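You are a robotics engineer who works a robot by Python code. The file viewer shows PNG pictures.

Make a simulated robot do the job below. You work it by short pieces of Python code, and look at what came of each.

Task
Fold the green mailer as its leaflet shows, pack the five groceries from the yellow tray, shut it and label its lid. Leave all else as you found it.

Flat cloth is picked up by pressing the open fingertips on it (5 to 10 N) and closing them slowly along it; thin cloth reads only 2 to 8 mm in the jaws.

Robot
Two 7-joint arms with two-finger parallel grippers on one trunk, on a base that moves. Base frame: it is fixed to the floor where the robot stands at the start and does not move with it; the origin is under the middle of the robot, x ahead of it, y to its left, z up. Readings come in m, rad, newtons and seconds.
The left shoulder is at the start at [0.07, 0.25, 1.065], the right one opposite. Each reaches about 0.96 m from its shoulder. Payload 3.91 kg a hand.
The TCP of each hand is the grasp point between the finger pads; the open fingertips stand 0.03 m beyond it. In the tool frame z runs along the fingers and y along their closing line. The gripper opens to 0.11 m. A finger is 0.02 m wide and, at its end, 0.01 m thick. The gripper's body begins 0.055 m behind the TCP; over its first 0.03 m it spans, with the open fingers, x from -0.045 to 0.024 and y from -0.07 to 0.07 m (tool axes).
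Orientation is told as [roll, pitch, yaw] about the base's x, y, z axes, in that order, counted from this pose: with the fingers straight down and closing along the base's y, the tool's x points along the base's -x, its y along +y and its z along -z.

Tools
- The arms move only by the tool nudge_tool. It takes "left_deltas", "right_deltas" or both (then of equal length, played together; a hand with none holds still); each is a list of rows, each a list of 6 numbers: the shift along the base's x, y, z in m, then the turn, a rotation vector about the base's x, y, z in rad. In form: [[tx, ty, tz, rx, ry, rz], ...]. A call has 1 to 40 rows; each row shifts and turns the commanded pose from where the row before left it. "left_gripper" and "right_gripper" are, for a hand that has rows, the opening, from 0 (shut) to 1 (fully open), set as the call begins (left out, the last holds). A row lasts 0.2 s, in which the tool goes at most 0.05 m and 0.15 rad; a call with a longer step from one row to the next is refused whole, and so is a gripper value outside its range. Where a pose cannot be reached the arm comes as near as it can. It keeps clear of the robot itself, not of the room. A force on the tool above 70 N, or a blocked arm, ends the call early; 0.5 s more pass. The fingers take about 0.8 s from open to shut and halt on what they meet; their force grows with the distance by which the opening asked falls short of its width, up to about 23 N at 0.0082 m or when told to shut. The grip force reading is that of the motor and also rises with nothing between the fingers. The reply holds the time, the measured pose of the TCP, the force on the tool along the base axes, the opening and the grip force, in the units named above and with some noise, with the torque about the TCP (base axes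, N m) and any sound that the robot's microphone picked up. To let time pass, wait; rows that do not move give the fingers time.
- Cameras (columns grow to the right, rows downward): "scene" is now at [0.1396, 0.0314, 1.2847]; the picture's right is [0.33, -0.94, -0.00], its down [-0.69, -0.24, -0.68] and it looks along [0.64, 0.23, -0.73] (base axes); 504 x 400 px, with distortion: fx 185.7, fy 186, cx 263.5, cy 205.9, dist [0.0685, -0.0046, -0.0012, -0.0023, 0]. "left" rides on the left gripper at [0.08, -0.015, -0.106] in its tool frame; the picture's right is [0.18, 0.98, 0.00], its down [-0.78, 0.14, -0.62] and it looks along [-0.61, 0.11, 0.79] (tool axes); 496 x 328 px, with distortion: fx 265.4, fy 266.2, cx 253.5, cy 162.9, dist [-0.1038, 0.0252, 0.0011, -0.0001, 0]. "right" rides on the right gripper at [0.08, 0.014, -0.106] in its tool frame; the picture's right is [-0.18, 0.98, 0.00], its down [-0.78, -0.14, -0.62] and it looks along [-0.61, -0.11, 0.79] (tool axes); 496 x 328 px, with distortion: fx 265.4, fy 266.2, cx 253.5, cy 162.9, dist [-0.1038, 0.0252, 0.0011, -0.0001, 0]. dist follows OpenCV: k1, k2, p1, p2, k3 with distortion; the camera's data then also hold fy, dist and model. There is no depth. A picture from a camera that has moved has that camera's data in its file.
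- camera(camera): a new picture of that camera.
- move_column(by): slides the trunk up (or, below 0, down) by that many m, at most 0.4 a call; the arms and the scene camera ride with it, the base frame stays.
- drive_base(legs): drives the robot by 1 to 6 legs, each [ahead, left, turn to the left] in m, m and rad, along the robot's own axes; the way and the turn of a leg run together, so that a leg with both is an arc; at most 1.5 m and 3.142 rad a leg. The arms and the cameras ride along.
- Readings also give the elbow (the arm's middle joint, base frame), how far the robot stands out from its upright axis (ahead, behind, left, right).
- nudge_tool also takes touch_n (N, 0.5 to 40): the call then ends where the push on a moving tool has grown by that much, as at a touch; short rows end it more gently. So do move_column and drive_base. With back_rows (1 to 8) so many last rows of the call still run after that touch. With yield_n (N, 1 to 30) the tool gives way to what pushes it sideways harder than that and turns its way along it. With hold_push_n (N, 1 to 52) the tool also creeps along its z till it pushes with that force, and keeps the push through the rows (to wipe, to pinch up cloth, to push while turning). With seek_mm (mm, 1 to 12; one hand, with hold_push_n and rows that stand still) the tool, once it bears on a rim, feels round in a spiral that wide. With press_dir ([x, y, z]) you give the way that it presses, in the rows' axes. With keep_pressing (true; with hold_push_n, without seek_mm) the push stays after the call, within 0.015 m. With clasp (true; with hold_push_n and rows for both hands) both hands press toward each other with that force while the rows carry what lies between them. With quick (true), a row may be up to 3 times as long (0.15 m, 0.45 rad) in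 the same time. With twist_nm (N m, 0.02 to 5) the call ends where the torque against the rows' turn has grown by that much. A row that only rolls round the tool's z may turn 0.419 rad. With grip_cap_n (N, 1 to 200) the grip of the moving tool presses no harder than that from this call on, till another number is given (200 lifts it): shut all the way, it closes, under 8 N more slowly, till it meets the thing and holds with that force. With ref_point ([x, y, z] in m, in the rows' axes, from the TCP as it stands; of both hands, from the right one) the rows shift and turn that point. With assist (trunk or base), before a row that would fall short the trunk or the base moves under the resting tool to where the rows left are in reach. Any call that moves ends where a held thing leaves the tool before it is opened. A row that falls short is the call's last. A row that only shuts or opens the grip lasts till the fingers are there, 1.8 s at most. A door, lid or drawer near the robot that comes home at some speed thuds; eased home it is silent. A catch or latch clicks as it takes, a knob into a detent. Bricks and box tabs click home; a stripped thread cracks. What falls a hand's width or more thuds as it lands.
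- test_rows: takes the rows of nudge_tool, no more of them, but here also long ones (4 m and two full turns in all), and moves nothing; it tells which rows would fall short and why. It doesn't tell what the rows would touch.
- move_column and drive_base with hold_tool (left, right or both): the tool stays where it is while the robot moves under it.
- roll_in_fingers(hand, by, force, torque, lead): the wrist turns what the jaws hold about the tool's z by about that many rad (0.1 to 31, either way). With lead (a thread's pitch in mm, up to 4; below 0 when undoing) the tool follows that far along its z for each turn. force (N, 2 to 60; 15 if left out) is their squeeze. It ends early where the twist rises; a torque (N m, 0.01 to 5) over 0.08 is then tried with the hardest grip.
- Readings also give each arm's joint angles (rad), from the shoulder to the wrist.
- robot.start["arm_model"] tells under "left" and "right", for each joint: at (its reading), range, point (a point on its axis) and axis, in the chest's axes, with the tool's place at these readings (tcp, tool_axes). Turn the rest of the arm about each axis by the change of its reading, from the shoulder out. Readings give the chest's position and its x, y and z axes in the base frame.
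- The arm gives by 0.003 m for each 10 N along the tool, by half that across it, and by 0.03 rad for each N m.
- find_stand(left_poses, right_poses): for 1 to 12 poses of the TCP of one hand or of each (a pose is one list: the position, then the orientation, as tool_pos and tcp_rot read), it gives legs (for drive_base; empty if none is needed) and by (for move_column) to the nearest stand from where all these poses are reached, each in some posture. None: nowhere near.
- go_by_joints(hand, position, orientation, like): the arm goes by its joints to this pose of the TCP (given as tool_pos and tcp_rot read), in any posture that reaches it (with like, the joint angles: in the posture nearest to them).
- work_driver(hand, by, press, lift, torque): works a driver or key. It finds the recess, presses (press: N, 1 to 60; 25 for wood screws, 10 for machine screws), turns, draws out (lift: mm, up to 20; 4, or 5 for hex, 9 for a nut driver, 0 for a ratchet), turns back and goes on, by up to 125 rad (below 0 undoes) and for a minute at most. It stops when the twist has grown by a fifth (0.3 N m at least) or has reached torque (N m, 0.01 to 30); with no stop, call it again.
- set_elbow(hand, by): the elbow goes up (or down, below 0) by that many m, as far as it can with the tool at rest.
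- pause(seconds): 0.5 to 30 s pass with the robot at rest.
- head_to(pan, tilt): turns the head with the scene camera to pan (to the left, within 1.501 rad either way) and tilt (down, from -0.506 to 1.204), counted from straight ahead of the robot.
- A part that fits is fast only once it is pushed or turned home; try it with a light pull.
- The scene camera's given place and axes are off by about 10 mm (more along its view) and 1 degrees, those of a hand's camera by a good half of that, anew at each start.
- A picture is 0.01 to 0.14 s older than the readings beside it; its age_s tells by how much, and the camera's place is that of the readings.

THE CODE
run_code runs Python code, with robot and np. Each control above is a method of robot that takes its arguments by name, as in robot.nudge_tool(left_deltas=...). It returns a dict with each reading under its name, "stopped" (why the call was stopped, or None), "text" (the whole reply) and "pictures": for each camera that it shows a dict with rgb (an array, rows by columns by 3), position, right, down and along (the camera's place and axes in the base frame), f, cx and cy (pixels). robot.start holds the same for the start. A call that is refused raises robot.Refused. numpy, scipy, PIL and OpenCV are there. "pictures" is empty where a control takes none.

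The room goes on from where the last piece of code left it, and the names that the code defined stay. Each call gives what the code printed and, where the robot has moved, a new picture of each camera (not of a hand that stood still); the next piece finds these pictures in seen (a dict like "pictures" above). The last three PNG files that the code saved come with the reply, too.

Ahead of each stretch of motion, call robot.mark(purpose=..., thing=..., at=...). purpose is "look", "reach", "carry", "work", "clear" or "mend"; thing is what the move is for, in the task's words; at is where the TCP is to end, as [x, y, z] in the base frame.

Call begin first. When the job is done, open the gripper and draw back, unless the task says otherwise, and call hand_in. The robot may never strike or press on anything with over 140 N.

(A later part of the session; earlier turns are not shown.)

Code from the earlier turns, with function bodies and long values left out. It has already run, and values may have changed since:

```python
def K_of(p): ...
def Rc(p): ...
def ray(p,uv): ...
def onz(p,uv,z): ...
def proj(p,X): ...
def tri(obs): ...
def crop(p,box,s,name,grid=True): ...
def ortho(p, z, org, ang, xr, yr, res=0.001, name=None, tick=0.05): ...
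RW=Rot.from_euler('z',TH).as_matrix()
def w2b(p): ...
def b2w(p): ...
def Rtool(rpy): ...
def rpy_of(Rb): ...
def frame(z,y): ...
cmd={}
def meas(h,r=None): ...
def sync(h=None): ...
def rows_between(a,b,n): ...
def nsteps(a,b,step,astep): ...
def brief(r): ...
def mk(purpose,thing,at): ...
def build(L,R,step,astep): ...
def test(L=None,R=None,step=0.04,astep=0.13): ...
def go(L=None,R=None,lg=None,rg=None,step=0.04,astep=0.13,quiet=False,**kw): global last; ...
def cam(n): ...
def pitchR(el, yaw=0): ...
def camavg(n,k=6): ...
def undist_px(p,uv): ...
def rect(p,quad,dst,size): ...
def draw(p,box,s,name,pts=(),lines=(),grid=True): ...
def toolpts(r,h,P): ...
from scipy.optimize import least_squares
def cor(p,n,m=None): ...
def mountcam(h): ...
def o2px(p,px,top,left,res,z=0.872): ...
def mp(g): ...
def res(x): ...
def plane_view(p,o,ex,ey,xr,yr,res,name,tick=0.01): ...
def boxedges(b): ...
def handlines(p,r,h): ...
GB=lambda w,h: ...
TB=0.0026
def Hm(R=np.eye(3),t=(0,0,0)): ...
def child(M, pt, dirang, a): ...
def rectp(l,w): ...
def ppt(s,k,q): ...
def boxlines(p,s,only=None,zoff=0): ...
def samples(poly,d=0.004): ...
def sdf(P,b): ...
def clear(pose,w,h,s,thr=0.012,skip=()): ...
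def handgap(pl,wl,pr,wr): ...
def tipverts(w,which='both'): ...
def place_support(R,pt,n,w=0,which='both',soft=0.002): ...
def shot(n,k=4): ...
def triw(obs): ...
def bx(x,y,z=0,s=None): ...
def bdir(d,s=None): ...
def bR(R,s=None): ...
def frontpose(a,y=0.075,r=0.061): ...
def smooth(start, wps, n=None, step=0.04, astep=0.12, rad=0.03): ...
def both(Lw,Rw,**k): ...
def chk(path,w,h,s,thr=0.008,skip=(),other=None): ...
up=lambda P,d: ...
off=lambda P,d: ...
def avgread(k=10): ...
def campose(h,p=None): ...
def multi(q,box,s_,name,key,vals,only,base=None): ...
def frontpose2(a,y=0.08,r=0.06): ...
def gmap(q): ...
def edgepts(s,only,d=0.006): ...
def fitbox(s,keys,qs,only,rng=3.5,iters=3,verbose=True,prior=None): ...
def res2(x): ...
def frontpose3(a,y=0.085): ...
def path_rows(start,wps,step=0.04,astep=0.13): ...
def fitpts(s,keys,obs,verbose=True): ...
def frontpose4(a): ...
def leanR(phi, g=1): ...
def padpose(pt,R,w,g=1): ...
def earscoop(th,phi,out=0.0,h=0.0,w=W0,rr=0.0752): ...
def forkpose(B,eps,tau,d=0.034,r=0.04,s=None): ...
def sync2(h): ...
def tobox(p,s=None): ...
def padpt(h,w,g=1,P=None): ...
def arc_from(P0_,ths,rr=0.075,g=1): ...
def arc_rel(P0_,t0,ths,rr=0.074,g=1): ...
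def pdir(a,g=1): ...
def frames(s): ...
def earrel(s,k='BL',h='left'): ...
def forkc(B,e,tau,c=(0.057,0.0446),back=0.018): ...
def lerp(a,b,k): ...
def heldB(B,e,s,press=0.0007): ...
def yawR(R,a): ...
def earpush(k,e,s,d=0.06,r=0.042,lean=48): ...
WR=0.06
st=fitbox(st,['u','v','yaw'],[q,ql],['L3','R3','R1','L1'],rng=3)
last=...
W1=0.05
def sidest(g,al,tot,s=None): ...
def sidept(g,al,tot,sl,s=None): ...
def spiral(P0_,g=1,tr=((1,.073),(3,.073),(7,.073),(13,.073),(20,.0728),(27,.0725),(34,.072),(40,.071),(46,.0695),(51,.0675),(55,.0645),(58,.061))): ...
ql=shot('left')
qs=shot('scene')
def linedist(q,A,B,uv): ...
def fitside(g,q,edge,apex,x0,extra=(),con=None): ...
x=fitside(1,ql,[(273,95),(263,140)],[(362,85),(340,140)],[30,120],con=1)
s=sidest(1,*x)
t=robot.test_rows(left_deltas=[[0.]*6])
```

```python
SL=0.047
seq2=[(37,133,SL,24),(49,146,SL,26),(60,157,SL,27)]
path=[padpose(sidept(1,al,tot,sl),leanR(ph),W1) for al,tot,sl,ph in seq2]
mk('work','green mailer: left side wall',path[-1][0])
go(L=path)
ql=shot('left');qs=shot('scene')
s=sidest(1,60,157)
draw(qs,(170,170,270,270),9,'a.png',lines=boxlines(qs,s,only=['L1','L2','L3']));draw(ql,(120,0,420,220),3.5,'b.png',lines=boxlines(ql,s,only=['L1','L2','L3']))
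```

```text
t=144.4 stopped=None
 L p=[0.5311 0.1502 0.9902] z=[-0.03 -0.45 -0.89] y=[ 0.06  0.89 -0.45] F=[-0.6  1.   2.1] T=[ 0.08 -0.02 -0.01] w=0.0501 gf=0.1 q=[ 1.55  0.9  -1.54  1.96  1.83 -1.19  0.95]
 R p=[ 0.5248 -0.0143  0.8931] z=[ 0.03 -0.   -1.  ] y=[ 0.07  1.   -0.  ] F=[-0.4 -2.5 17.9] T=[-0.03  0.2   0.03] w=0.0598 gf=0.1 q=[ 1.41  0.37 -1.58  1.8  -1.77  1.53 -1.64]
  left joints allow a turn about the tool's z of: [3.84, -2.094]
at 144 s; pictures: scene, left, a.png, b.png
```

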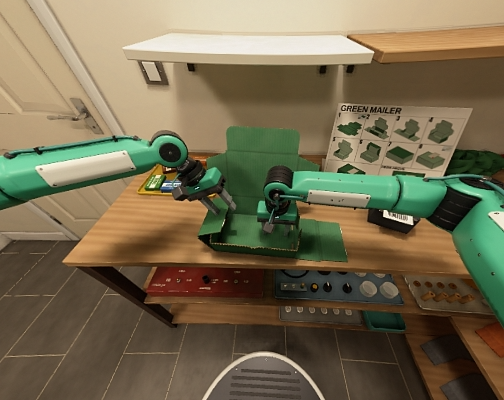

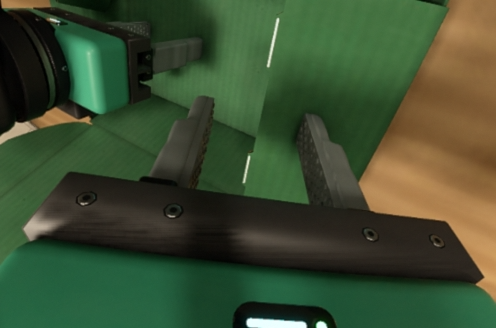

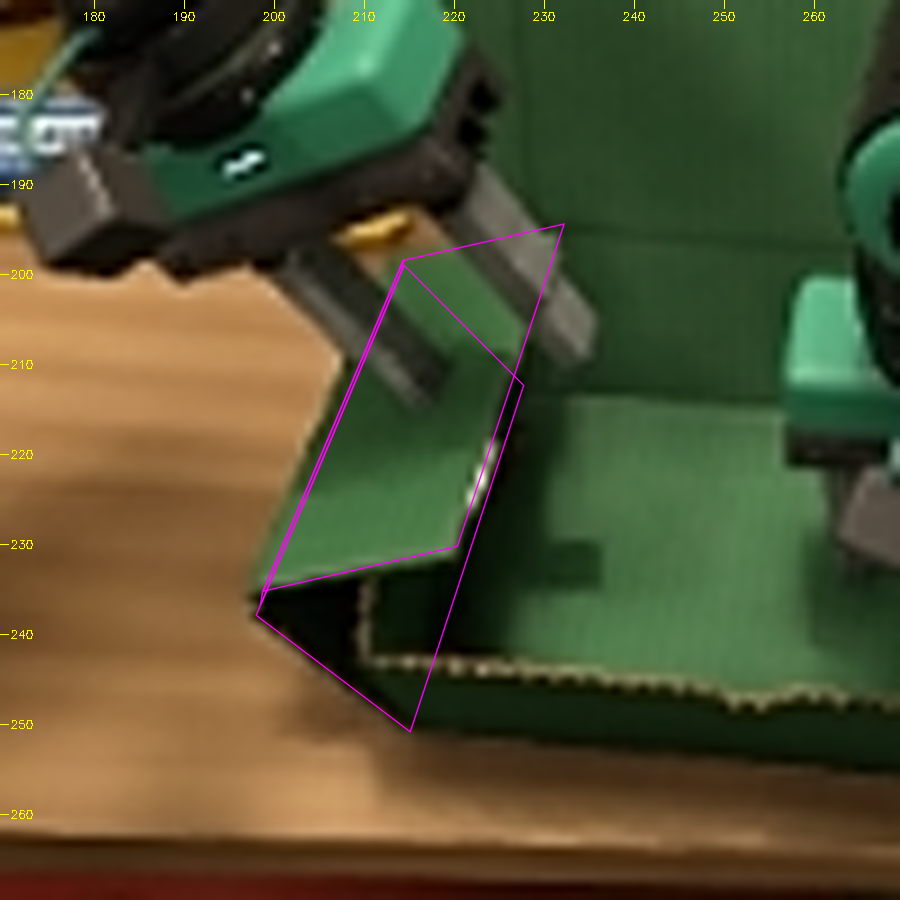

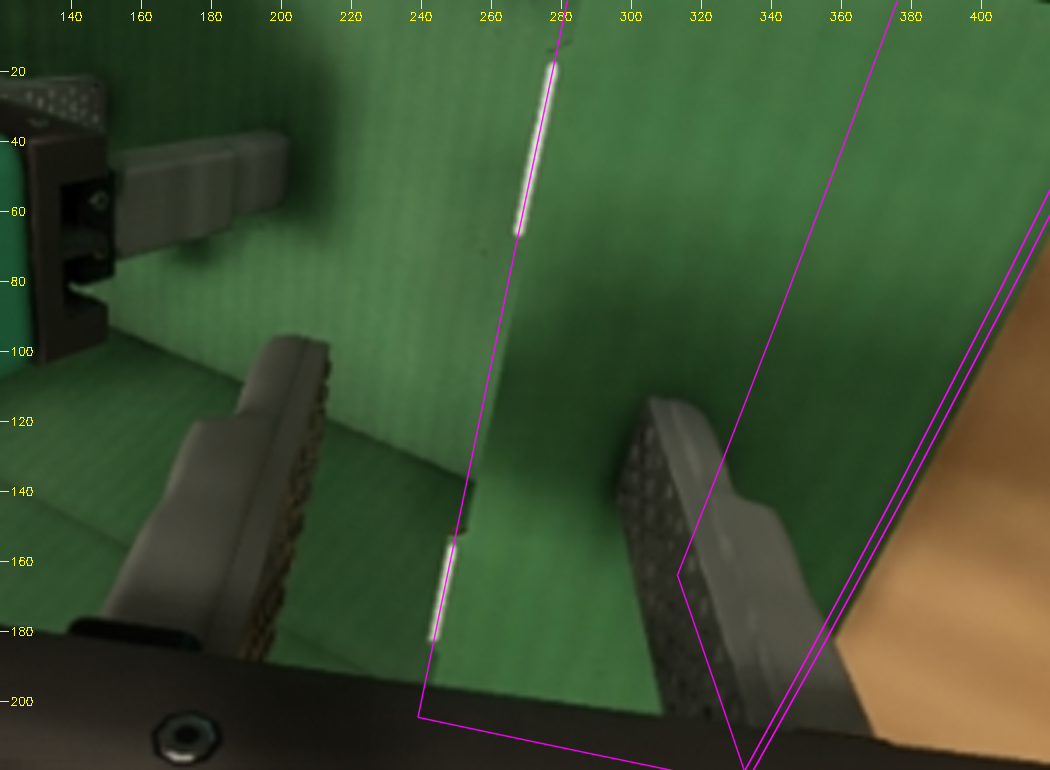

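```python
WC=0.002
pa=padpose(sidept(1,72,168,SL),leanR(24),WC)
pb=padpose(sidept(1,77,175,SL),leanR(9),WC)
pc=padpose(sidept(1,80,178,SL),leanR(-5),WC)
print([tobox(p[0]).round(4) for p in (cmd['left'],pa,pb,pc)],handgap(pc,WC,cmd['right'],WR))
mk('work','green mailer: left inner wall',pc[0])
go(L=[pa[:2]+(3,),pb[:2]+(2,),pc[:2]+(2,)],lg=WC)
ql=shot('left');qs=shot('scene')
s=sidest(1,80,178)
draw(qs,(170,170,270,270),9,'a.png',lines=boxlines(qs,s,only=['L1','L2','L3']));draw(ql,(120,0,420,220),3.5,'b.png',lines=boxlines(ql,s,only=['L1','L2','L3']))
```

```text
[array([-0.    ,  0.1076,  0.1299]), array([0.    , 0.1089, 0.1169]), array([0.    , 0.0933, 0.1145]), array([-0.    ,  0.0816,  0.1126])] (0.028, 'body', 'wrist')
t=146.4 stopped=None
 L p=[0.5292 0.1234 0.9772] z=[ 0.01  0.07 -1.  ] y=[0.06 1.   0.07] F=[-0.4 -2.7  7.7] T=[-0.17  0.06 -0.01] w=0.0000 gf=17.3 q=[ 1.69  0.6  -1.71  1.91  1.61 -1.54  1.24]
 R p=[ 0.5248 -0.0143  0.8931] z=[ 0.04 -0.   -1.  ] y=[0.07 1.   0.  ] F=[ 0.5  0.5 18.3] T=[-0.07  0.2   0.  ] w=0.0598 gf=0.2 q=[ 1.41  0.37 -1.59  1.8  -1.78  1.53 -1.64]
  left joints allow a turn about the tool's z of: [4.189, -0.873]
at 146 s; pictures: scene, left, a.png, b.png
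```

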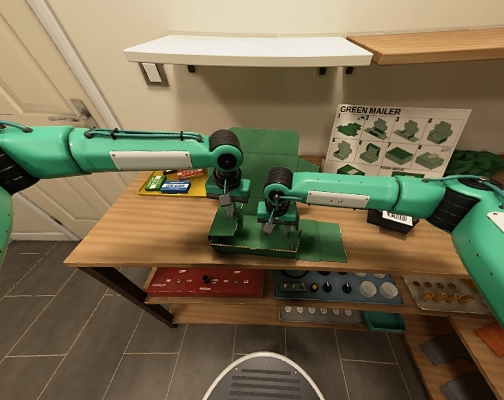

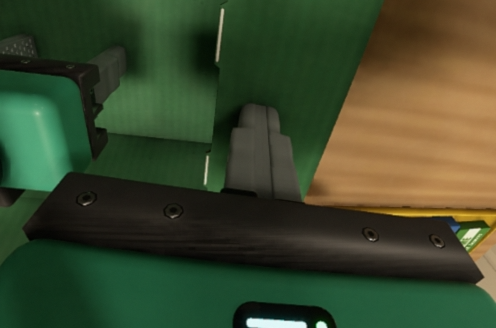

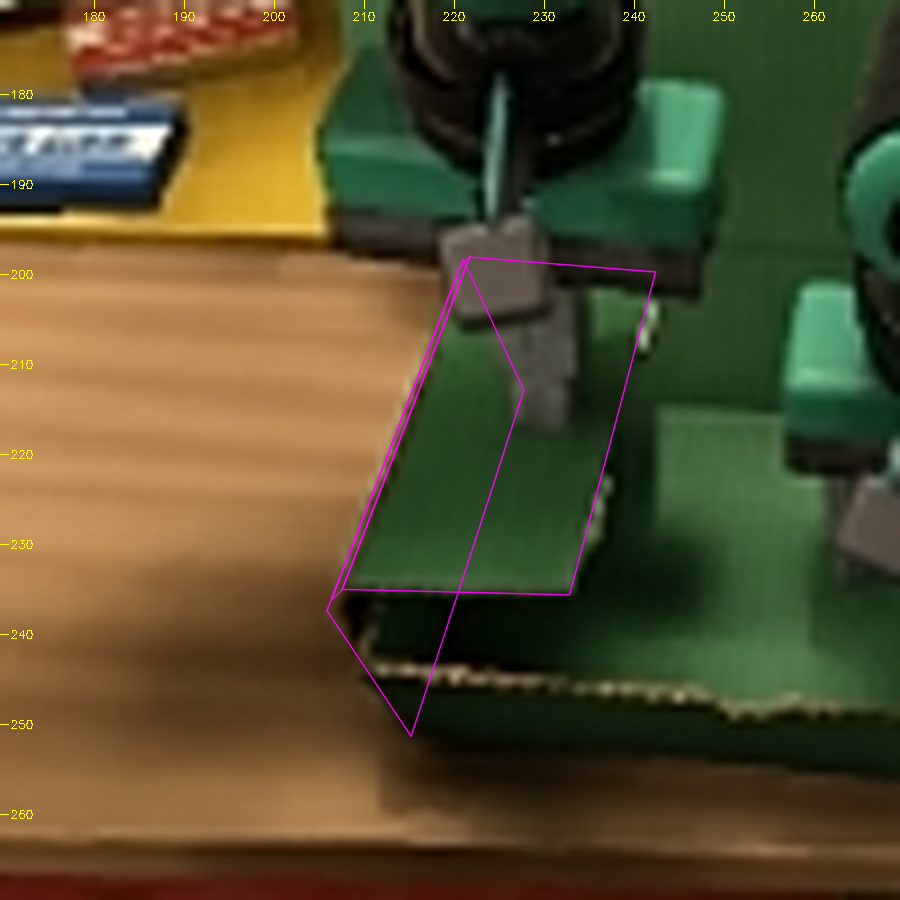

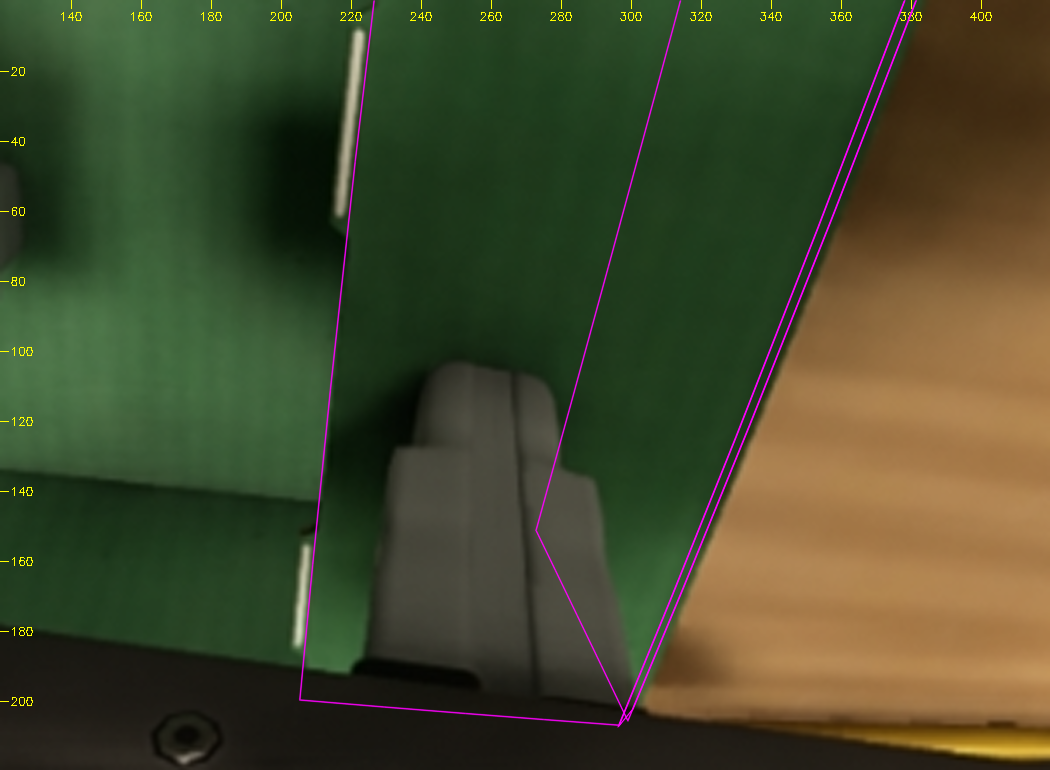

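```python
qr=shot('right');qs=shot('scene',8)
def bright(q,g=0.55):
    q=dict(q);q['rgb']=(255*(q['rgb']/255.)**g).astype(np.uint8);return q
draw(bright(qs),(195,185,255,260),12,'a.png',lines=boxlines(qs,s,only=['F','FL']));draw(bright(qr),(248,0,496,220),4,'c.png',lines=boxlines(qr,s,only=['L1','L2','L3','FL','BL']))
crop(bright(qs),(195,185,255,260),12,'b.png')
print(tobox(meas('left')[0]),tobox(campose('left')[0]),tobox(cmd['left'][0]),last['left_elbow'],last['text'][-900:])
```

```text
[-0.0025  0.0802  0.117 ] [-0.0004  0.0824  0.1178] [-0.      0.0816  0.1126] [0.2628, 0.5549, 1.2034] [0.4, -2.7, 7.7]
left_torque: [-0.18, 0.01, -0.01]
left_gripper_width: 0.0
left_finger_force: 17.3
left_joint angles: [1.693, 0.6, -1.712, 1.913, 1.614, -1.538, 1.243]
left_elbow: [0.2628, 0.5549, 1.2034]
right_tool_pos: [0.5077, 0.1338, 0.8931]
right_tcp_rot: [0.001, -0.037, 0.215]
right_ft_force: [0.3, 0.6, 18.3]
right_still pressing with: 18
right_torque: [-0.12, 0.17, 0.0]
right_gripper_width: 0.0598
right_finger_force: 0.2
right_joint angles: [1.407, 0.374, -1.587, 1.801, -1.775, 1.529, -1.641]
right_elbow: [0.5341, -0.2409, 1.1012]
left joints allow a turn about the tool's z of: [4.189, -0.873]
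trunk travel left (down, up): [-0.599, 0.341]
robot x, y, heading: [-0.002, -0.0013, 0.287]
stands out: [0.577, 0.29, 0.532, 0.438]
chest position: [0.0028, 0.0004, 1.1646]
chest axes: [[0.9604, 0.2788, -0.002], [-0.2788, 0.9604, -0.0001], [0.0019, 0.0007, 1.0]]
head pan, tilt: [0.049, 0.78]
at 146 s; pictures: a.png, c.png, b.png
```

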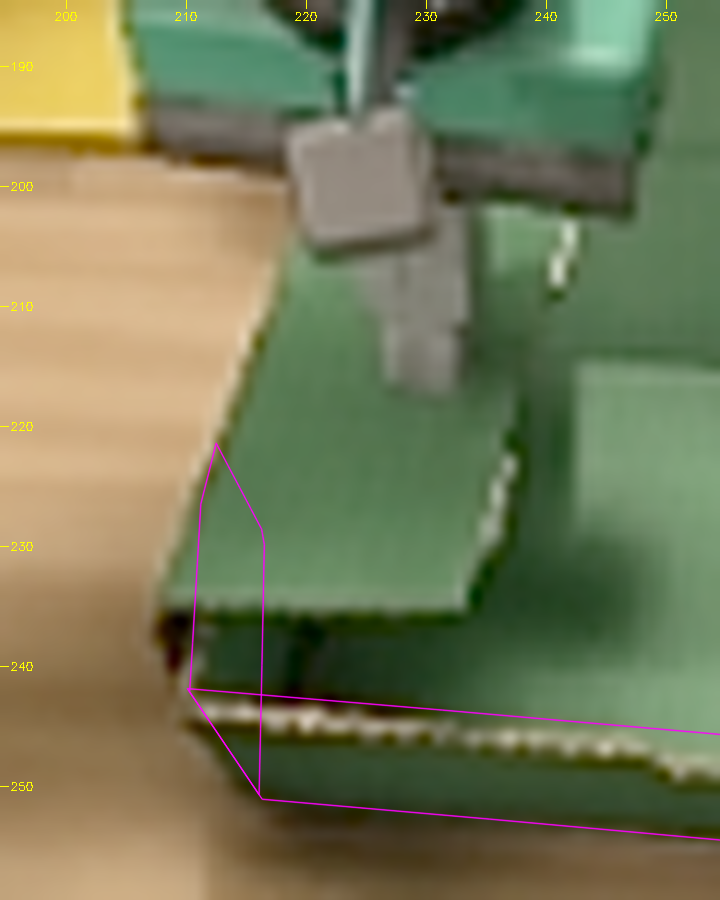

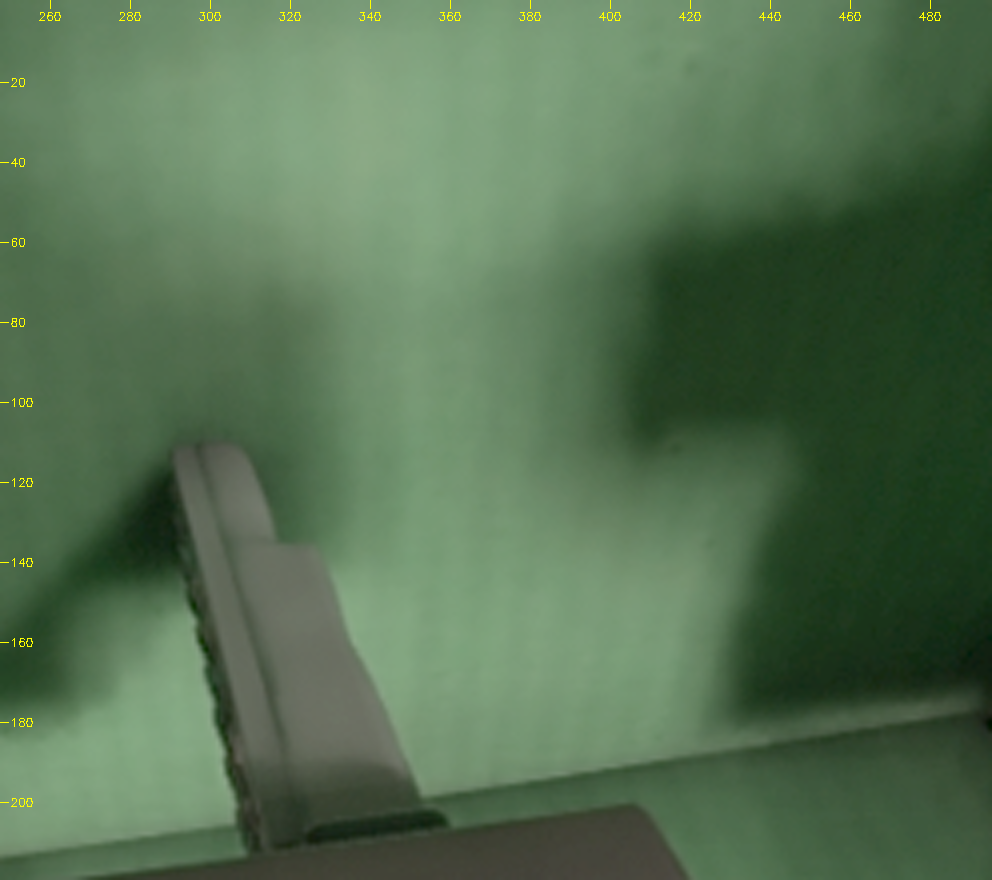

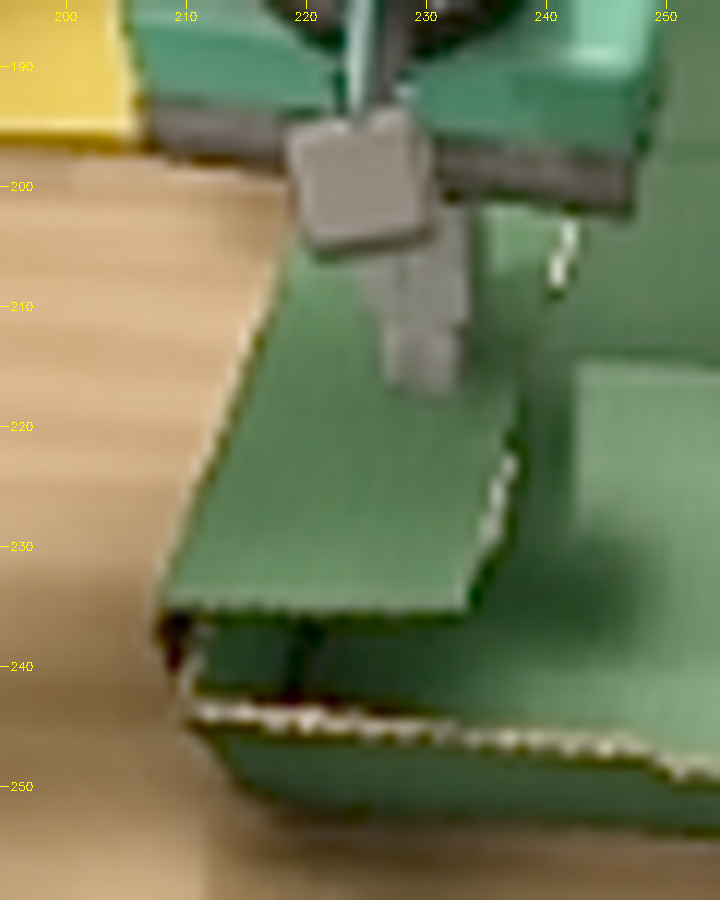

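```python
draw(bright(qs),(195,185,355,270),7,'a.png',lines=boxlines(qs,s,only=['F','B','R1','R3','base']))
crop(bright(qs),(195,185,355,270),7,'b.png')
s1=fitbox(s,['u','v','yaw'],[qs],['R1','R3'])
draw(bright(ql),(0,0,496,328),2,'c.png',lines=boxlines(ql,s,only=['F','B','base']))
```

```text
{'u': 0.5274, 'v': 0.0441, 'yaw': -0.0669} n [67] mad 0.1 bias -0.16
at 146 s; pictures: a.png, b.png, c.png
```

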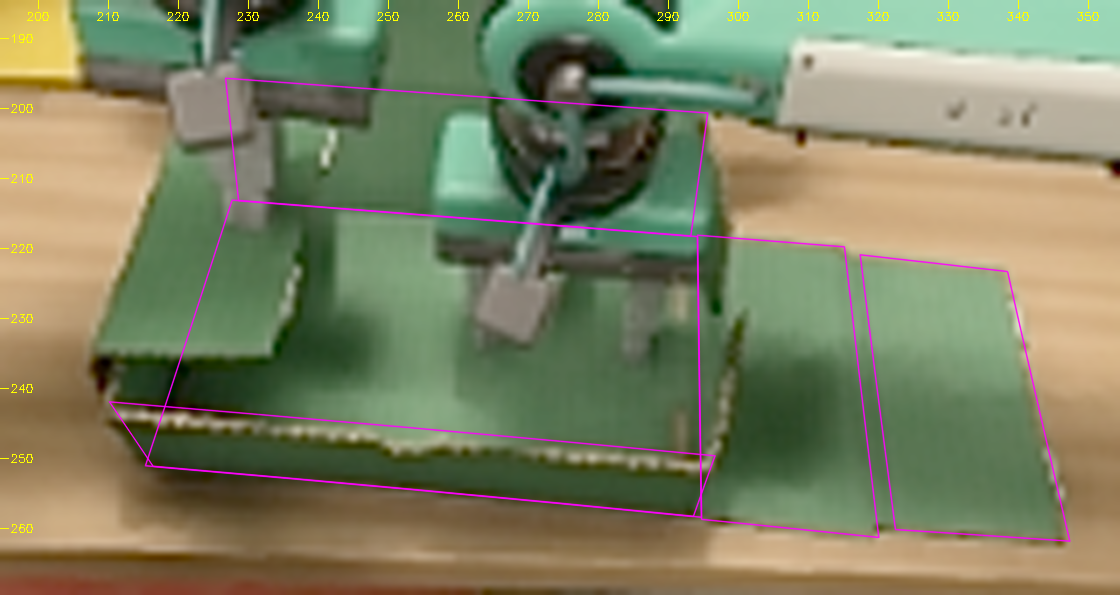

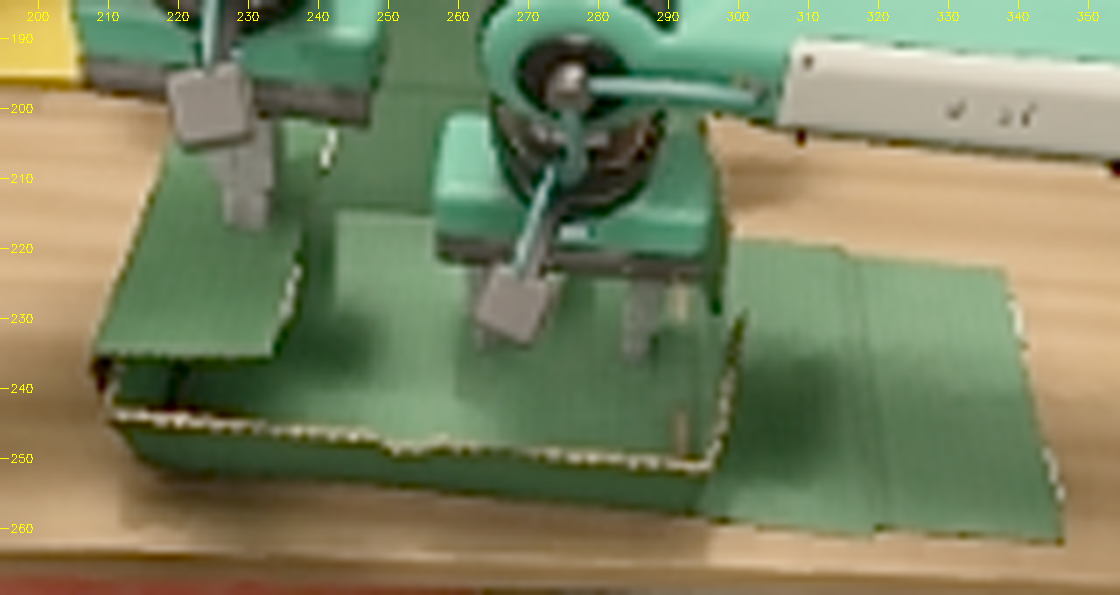

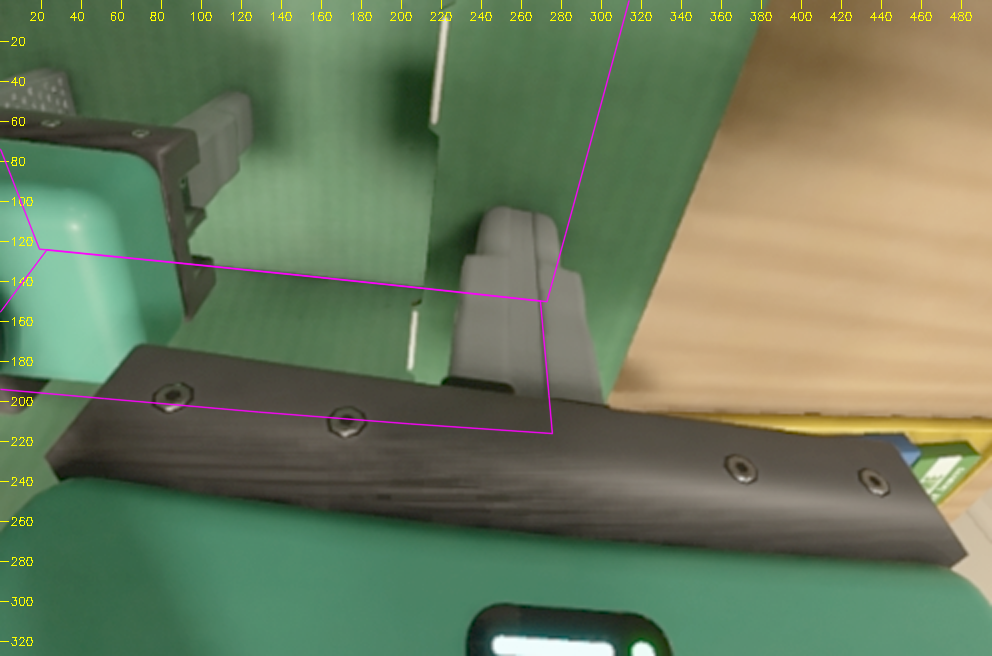

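```python
st['F']=75.7
s=sidest(1,80,175)
for k in('FR','BR','FL','BL'):
    M,poly=frames(s)[k];print(k,[tobox(ppt(s,k,(p[0],p[1],0))).round(4).tolist() for p in poly[3:]])
sync2('right');cmd['right']=up(cmd['right'],-0.007)
RV=leanR(0)
RE=yawR(RV,90)
wp=[(bx(0,-0.070,0.085),yawR(RV,15)),(bx(0,-0.10,0.13),yawR(RV,60)),(bx(-0.0015,-0.131,0.124),RE)]
pr=smooth(cmd['right'],wp,step=0.035,astep=0.14)
WE=0.088
chk(pr,WE,'right',s,other=(cmd['left'],0))
test(R=pr)
```

```text
FR [[-0.0233, -0.1372, 0.0733], [-0.049, -0.1318, 0.0796], [-0.098, -0.1203, 0.0707]]
BR [[0.0205, -0.1372, 0.071], [0.0459, -0.1318, 0.0784], [0.0953, -0.1203, 0.0714]]
FL [[-0.0233, 0.1372, 0.0733], [-0.049, 0.1318, 0.0796], [-0.098, 0.1203, 0.0707]]
BL [[0.0205, 0.1372, 0.071], [0.0459, 0.1318, 0.0784], [0.0953, 0.1203, 0.0714]]
right 0 [ 0.524 -0.021  0.915] [] (0.023, 'body', 'body')
right 1 [ 0.522 -0.026  0.939] [] (0.025, 'body', 'body')
right 2 [ 0.522 -0.031  0.952] [] (0.028, 'body', 'body')
right 3 [ 0.521 -0.036  0.96 ] ['BR/tip- 5.1'] (0.033, 'body', 'body')
right 4 [ 0.521 -0.041  0.967] ['BR/tip- 4.2'] (0.039, 'body', 'body')
12 rows: right hand would fall short: row 11, 12 (row 11: joint 7 at its end (1 is at the shoulder); short by 0.008 m and 0.122 rad; another posture of the arm reaches the last pose; with assist the robot looks for a place from which the rows are in reach)
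at 146 s; pictures: scene
```

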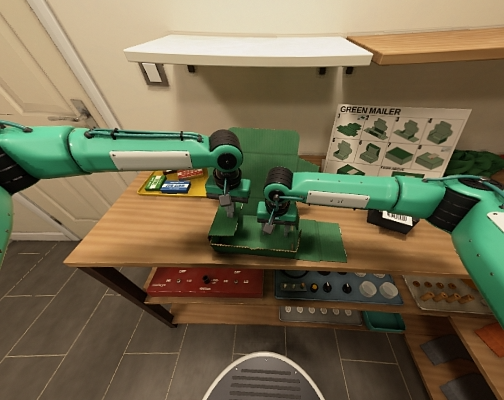

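```python
RE=yawR(RV,-90)
wp=[(bx(0,-0.066,0.10),yawR(RV,-8)),(bx(0,-0.115,0.135),yawR(RV,-50)),(bx(-0.0015,-0.131,0.126),RE)]
pr=smooth(cmd['right'],wp,step=0.035,astep=0.14)
chk(pr,WE,'right',s,other=(cmd['left'],0))
print(handgap(cmd['left'],0,pr[-1],WE))
test(R=pr+[up(pr[-1],-0.03)])
```

```text
right 0 [ 0.524 -0.018  0.919] [] (0.021, 'body', 'body')
right 1 [ 0.523 -0.022  0.949] [] (0.022, 'body', 'body')
right 2 [ 0.522 -0.029  0.965] [] (0.026, 'body', 'body')
right 8 [ 0.519 -0.074  0.992] [] (0.029, 'body', 'cam')
(0.041, 'body', 'cam')
14 rows: every row is in reach
at 146 s; pictures: scene
```

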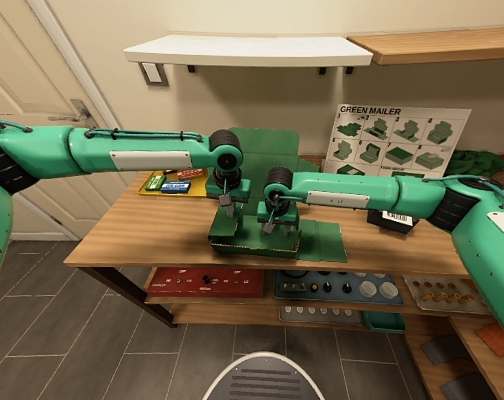

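```python
mk('reach','green mailer: right ears, to draw the front and back walls upright',pr[-1][0])
go(L=[up(cmd['left'],0.005)+(2,)],R=pr,rg=WE)
sync2('right')
ql=shot('left');qs=shot('scene');qr=shot('right')
s=sidest(1,80,172)
draw(bright(qs),(195,170,355,270),7,'a.png',lines=boxlines(qs,s,only=['F','B','R1','R3','base','L3','FR','BR']))
draw(bright(qr),(0,0,496,328),2,'c.png',lines=boxlines(qr,s,only=['F','B','FR','BR','R1','R3']))
print(tobox(cmd['right'][0]))
```

```text
t=149.9 stopped=None
 L p=[0.532  0.1247 0.9772] z=[ 0.    0.08 -1.  ] y=[0.06 0.99 0.08] F=[ 0.5 -0.7  2.5] T=[-0.04 -0.02  0.04] w=0.0000 gf=17.5 q=[ 1.7   0.6  -1.71  1.92  1.62 -1.55  1.25]
 R p=[ 0.5161 -0.0872  0.9857] z=[-0.01 -0.   -1.  ] y=[ 1.   -0.06 -0.01] F=[-0.6  0.2  0. ] T=[-0.01 -0.01  0.  ] w=0.0881 gf=0.0 q=[ 1.49  0.55 -1.44  1.93 -1.6   1.68 -0.14]
  left joints allow a turn about the tool's z of: [4.189, -1.745]
  right joints allow a turn about the tool's z of: [3.142, -2.793]
[-0.0021 -0.1311  0.1253]
at 150 s; pictures: scene, right, a.png, c.png
```

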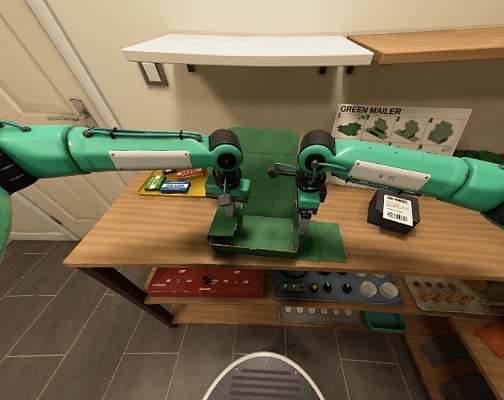

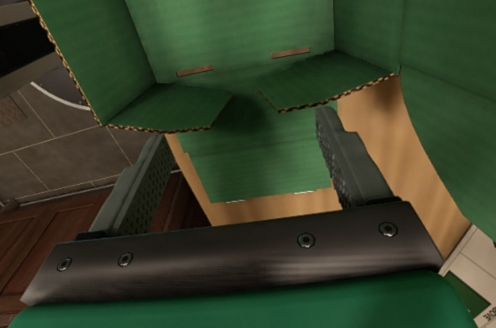

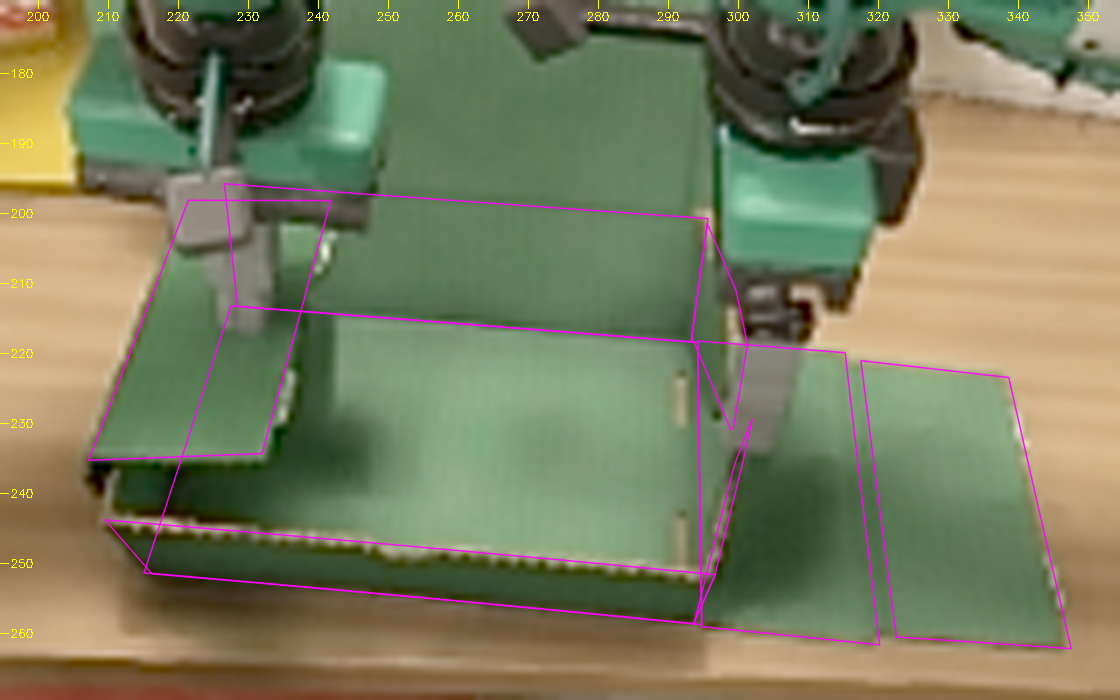

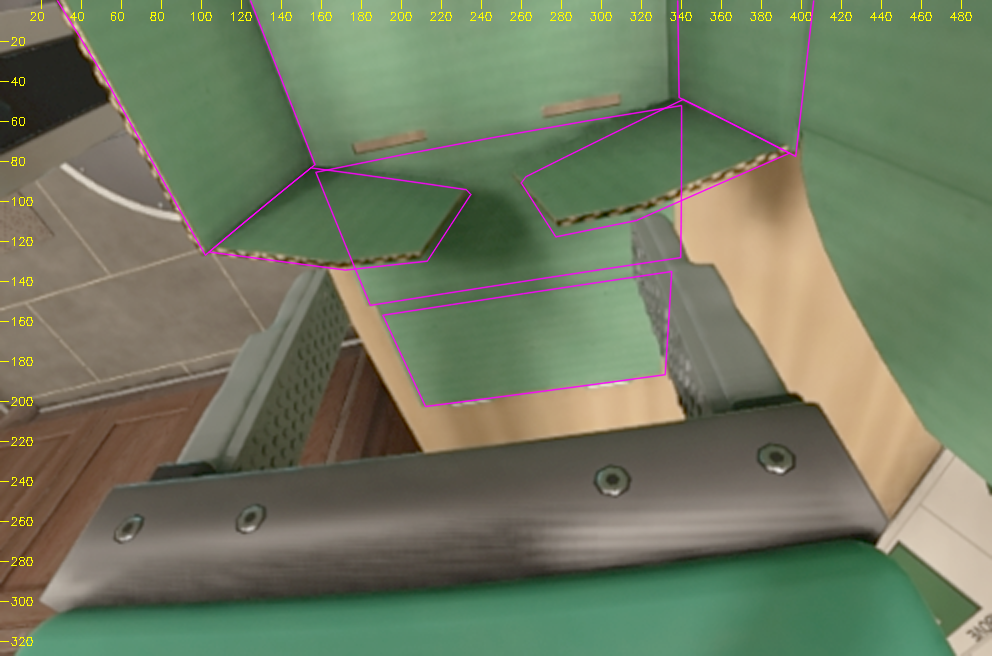

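```python
QL0=qs
P=(bx(-0.001,-0.1275,0.117),RE)
mk('reach','green mailer: right ears, to draw the front and back walls upright',bx(-0.001,-0.1275,0.108))
go(R=[P+(2,)],rg=0.11,quiet=True)
mk('work','green mailer: front and back walls upright',bx(-0.001,-0.1275,0.100))
go(R=[cmd['right']+(5,)],hold_push_n=12)
print(tobox(cmd['right'][0]),tobox(campose('right')[0]))
qr=shot('right');crop(qr,(60,20,440,200),3,'c.png')
```

```text
t=151.9 stopped=None
 L p=[0.5316 0.1249 0.9771] z=[ 0.01  0.08 -1.  ] y=[0.06 0.99 0.08] F=[ 1.  -0.4  2.5] T=[ 0.02 -0.07  0.  ] w=0.0000 gf=16.9 q=[ 1.7   0.6  -1.71  1.92  1.61 -1.55  1.24]
 R p=[ 0.5171 -0.0837  0.9701] z=[ 0.01  0.   -1.  ] y=[ 1.   -0.07  0.01] F=[-0.9 -1.3 13.3] T=[-0.02 -0.06 -0.01] w=0.1092 gf=0.0 q=[ 1.47  0.55 -1.46  1.93 -1.64  1.66 -0.13]
  left_mean force: [0.81, 0.35, 1.98]
  right_mean force: [0.05, -0.47, 7.11]
  right joints allow a turn about the tool's z of: [3.142, -2.793]
[-0.0012 -0.1272  0.1099] [-0.0026 -0.1263  0.111 ]
at 152 s; pictures: scene, right, c.png
```

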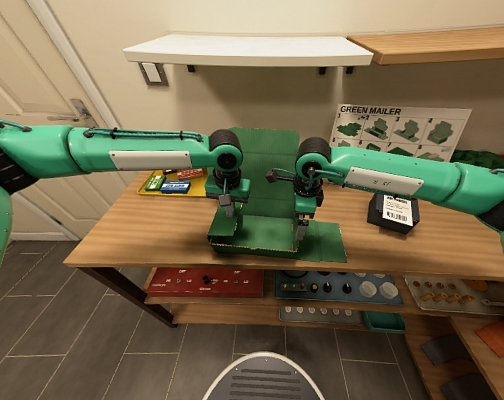

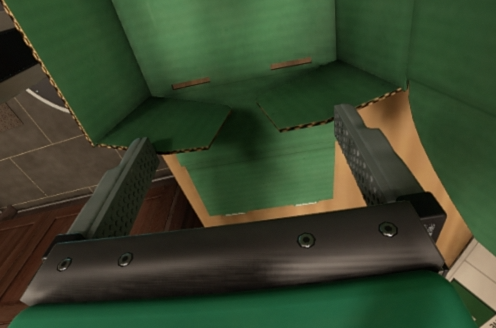

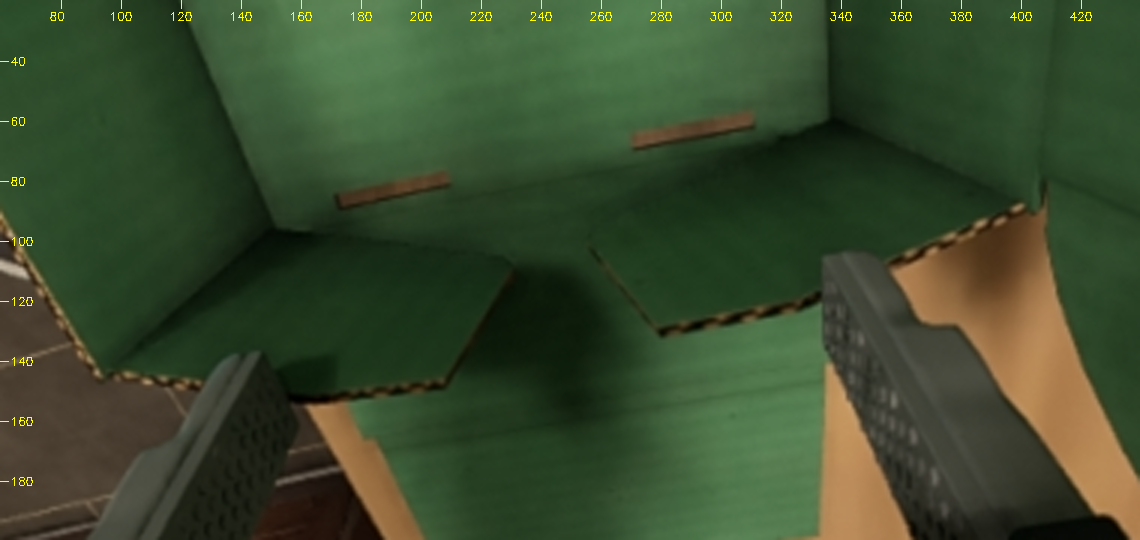

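```python
for w in (0.097,0.085):
    go(R=[cmd['right']+(3,)],rg=w,hold_push_n=14,quiet=True)
    print(w,tobox(cmd['right'][0]).round(4),b2w(last['right_ft_force']).round(1),last['right_gripper_width'],b2w(last['left_ft_force']).round(1))
qr=shot('right');qs=shot('scene');crop(qr,(60,20,440,200),3,'c.png')
draw(bright(qs),(195,170,355,270),7,'a.png',lines=boxlines(qs,s,only=['F','B','R1','R3','base','L3']))
```

```text
0.097 [-0.0018 -0.1271  0.1088] [-0.8 -1.4 13.3] 0.0961 [-0.1 -0.3  2.3]
0.085 [-0.0029 -0.1279  0.1053] [ 0.9 -1.9 14.8] 0.0843 [ 1.  -0.4  0.9]
at 154 s; pictures: scene, right, c.png, a.png
```

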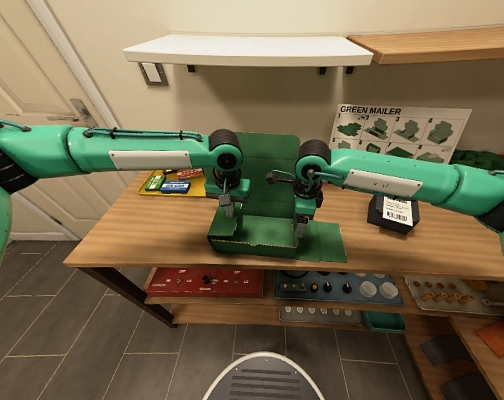

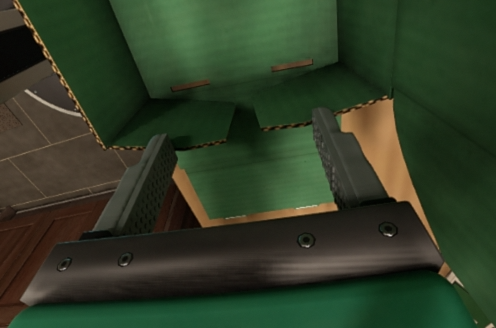

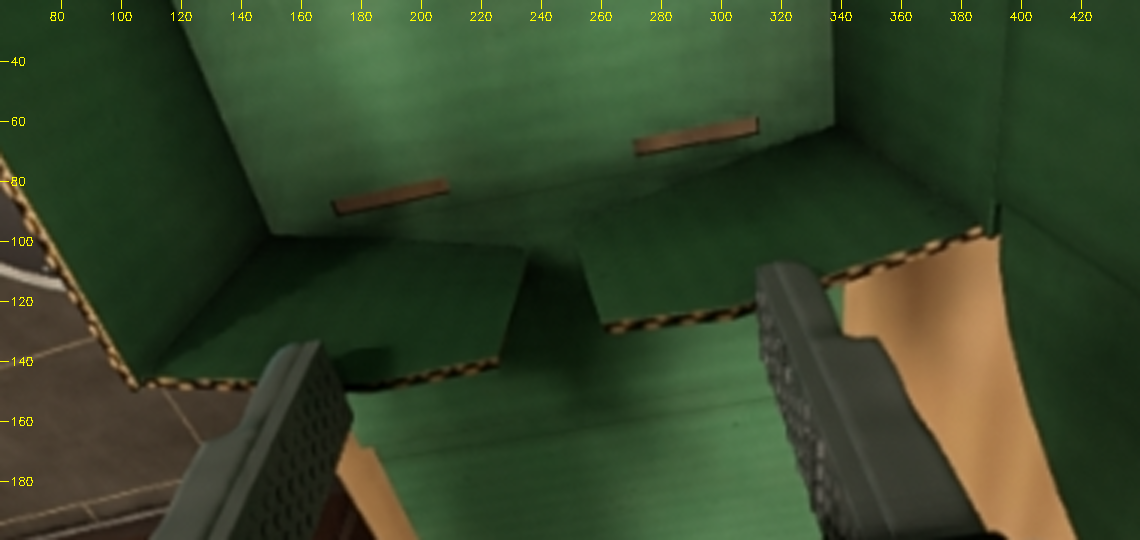

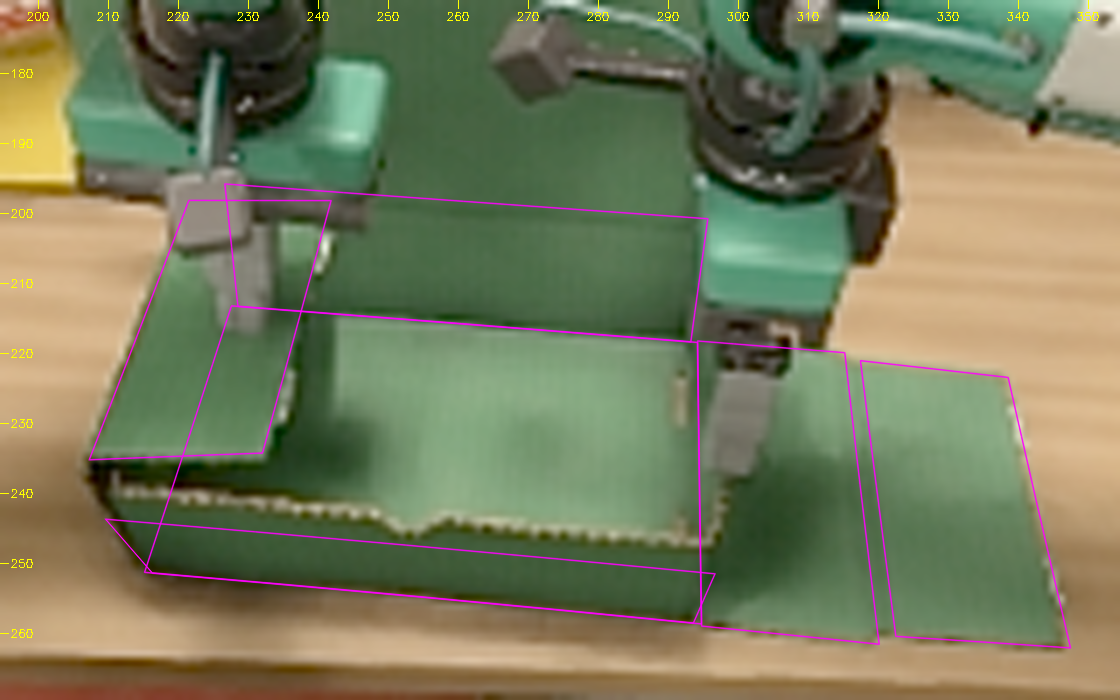

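```python
go(R=[off(cmd['right'],bdir((0.002,0,0)))+(1,),off(cmd['right'],bdir((0.002,0,0)))+(3,)],rg=0.074,hold_push_n=12,keep_pressing=True)
WR=0.074
qr=shot('right');qs=shot('scene');ql=shot('left')
st['F']=88;st['B']=89;st['FR']=80;st['BR']=82;s=sidest(1,80,174)
draw(bright(qr),(0,0,496,328),2,'c.png',lines=boxlines(qr,s,only=['F','B','FR','BR','R1','R3']))
draw(bright(qs),(195,120,355,270),6,'a.png',lines=boxlines(qs,s,only=['F','B','R1','R3','base','L3','lid','T']))
```

```text
t=155.0 stopped=None
 L p=[0.53   0.1241 0.9767] z=[ 0.01  0.08 -1.  ] y=[0.06 0.99 0.08] F=[ 1.8 -0.3  2.3] T=[-0.02 -0.01  0.01] w=0.0000 gf=17.1 q=[ 1.7   0.6  -1.71  1.92  1.62 -1.55  1.24]
 R p=[ 0.5169 -0.0836  0.9628] z=[ 0.01 -0.   -1.  ] y=[ 1.   -0.07  0.01] F=[-5.  -1.4 12.3] T=[-0.05 -0.23 -0.09] w=0.0729 gf=0.1 q=[ 1.46  0.54 -1.46  1.92 -1.66  1.65 -0.13]
  left_mean force: [1.04, 0.35, 1.2]
  right_mean force: [-2.59, -1.76, 9.68]
  right joints allow a turn about the tool's z of: [3.142, -2.793]
at 155 s; pictures: scene, right, c.png, a.png
```

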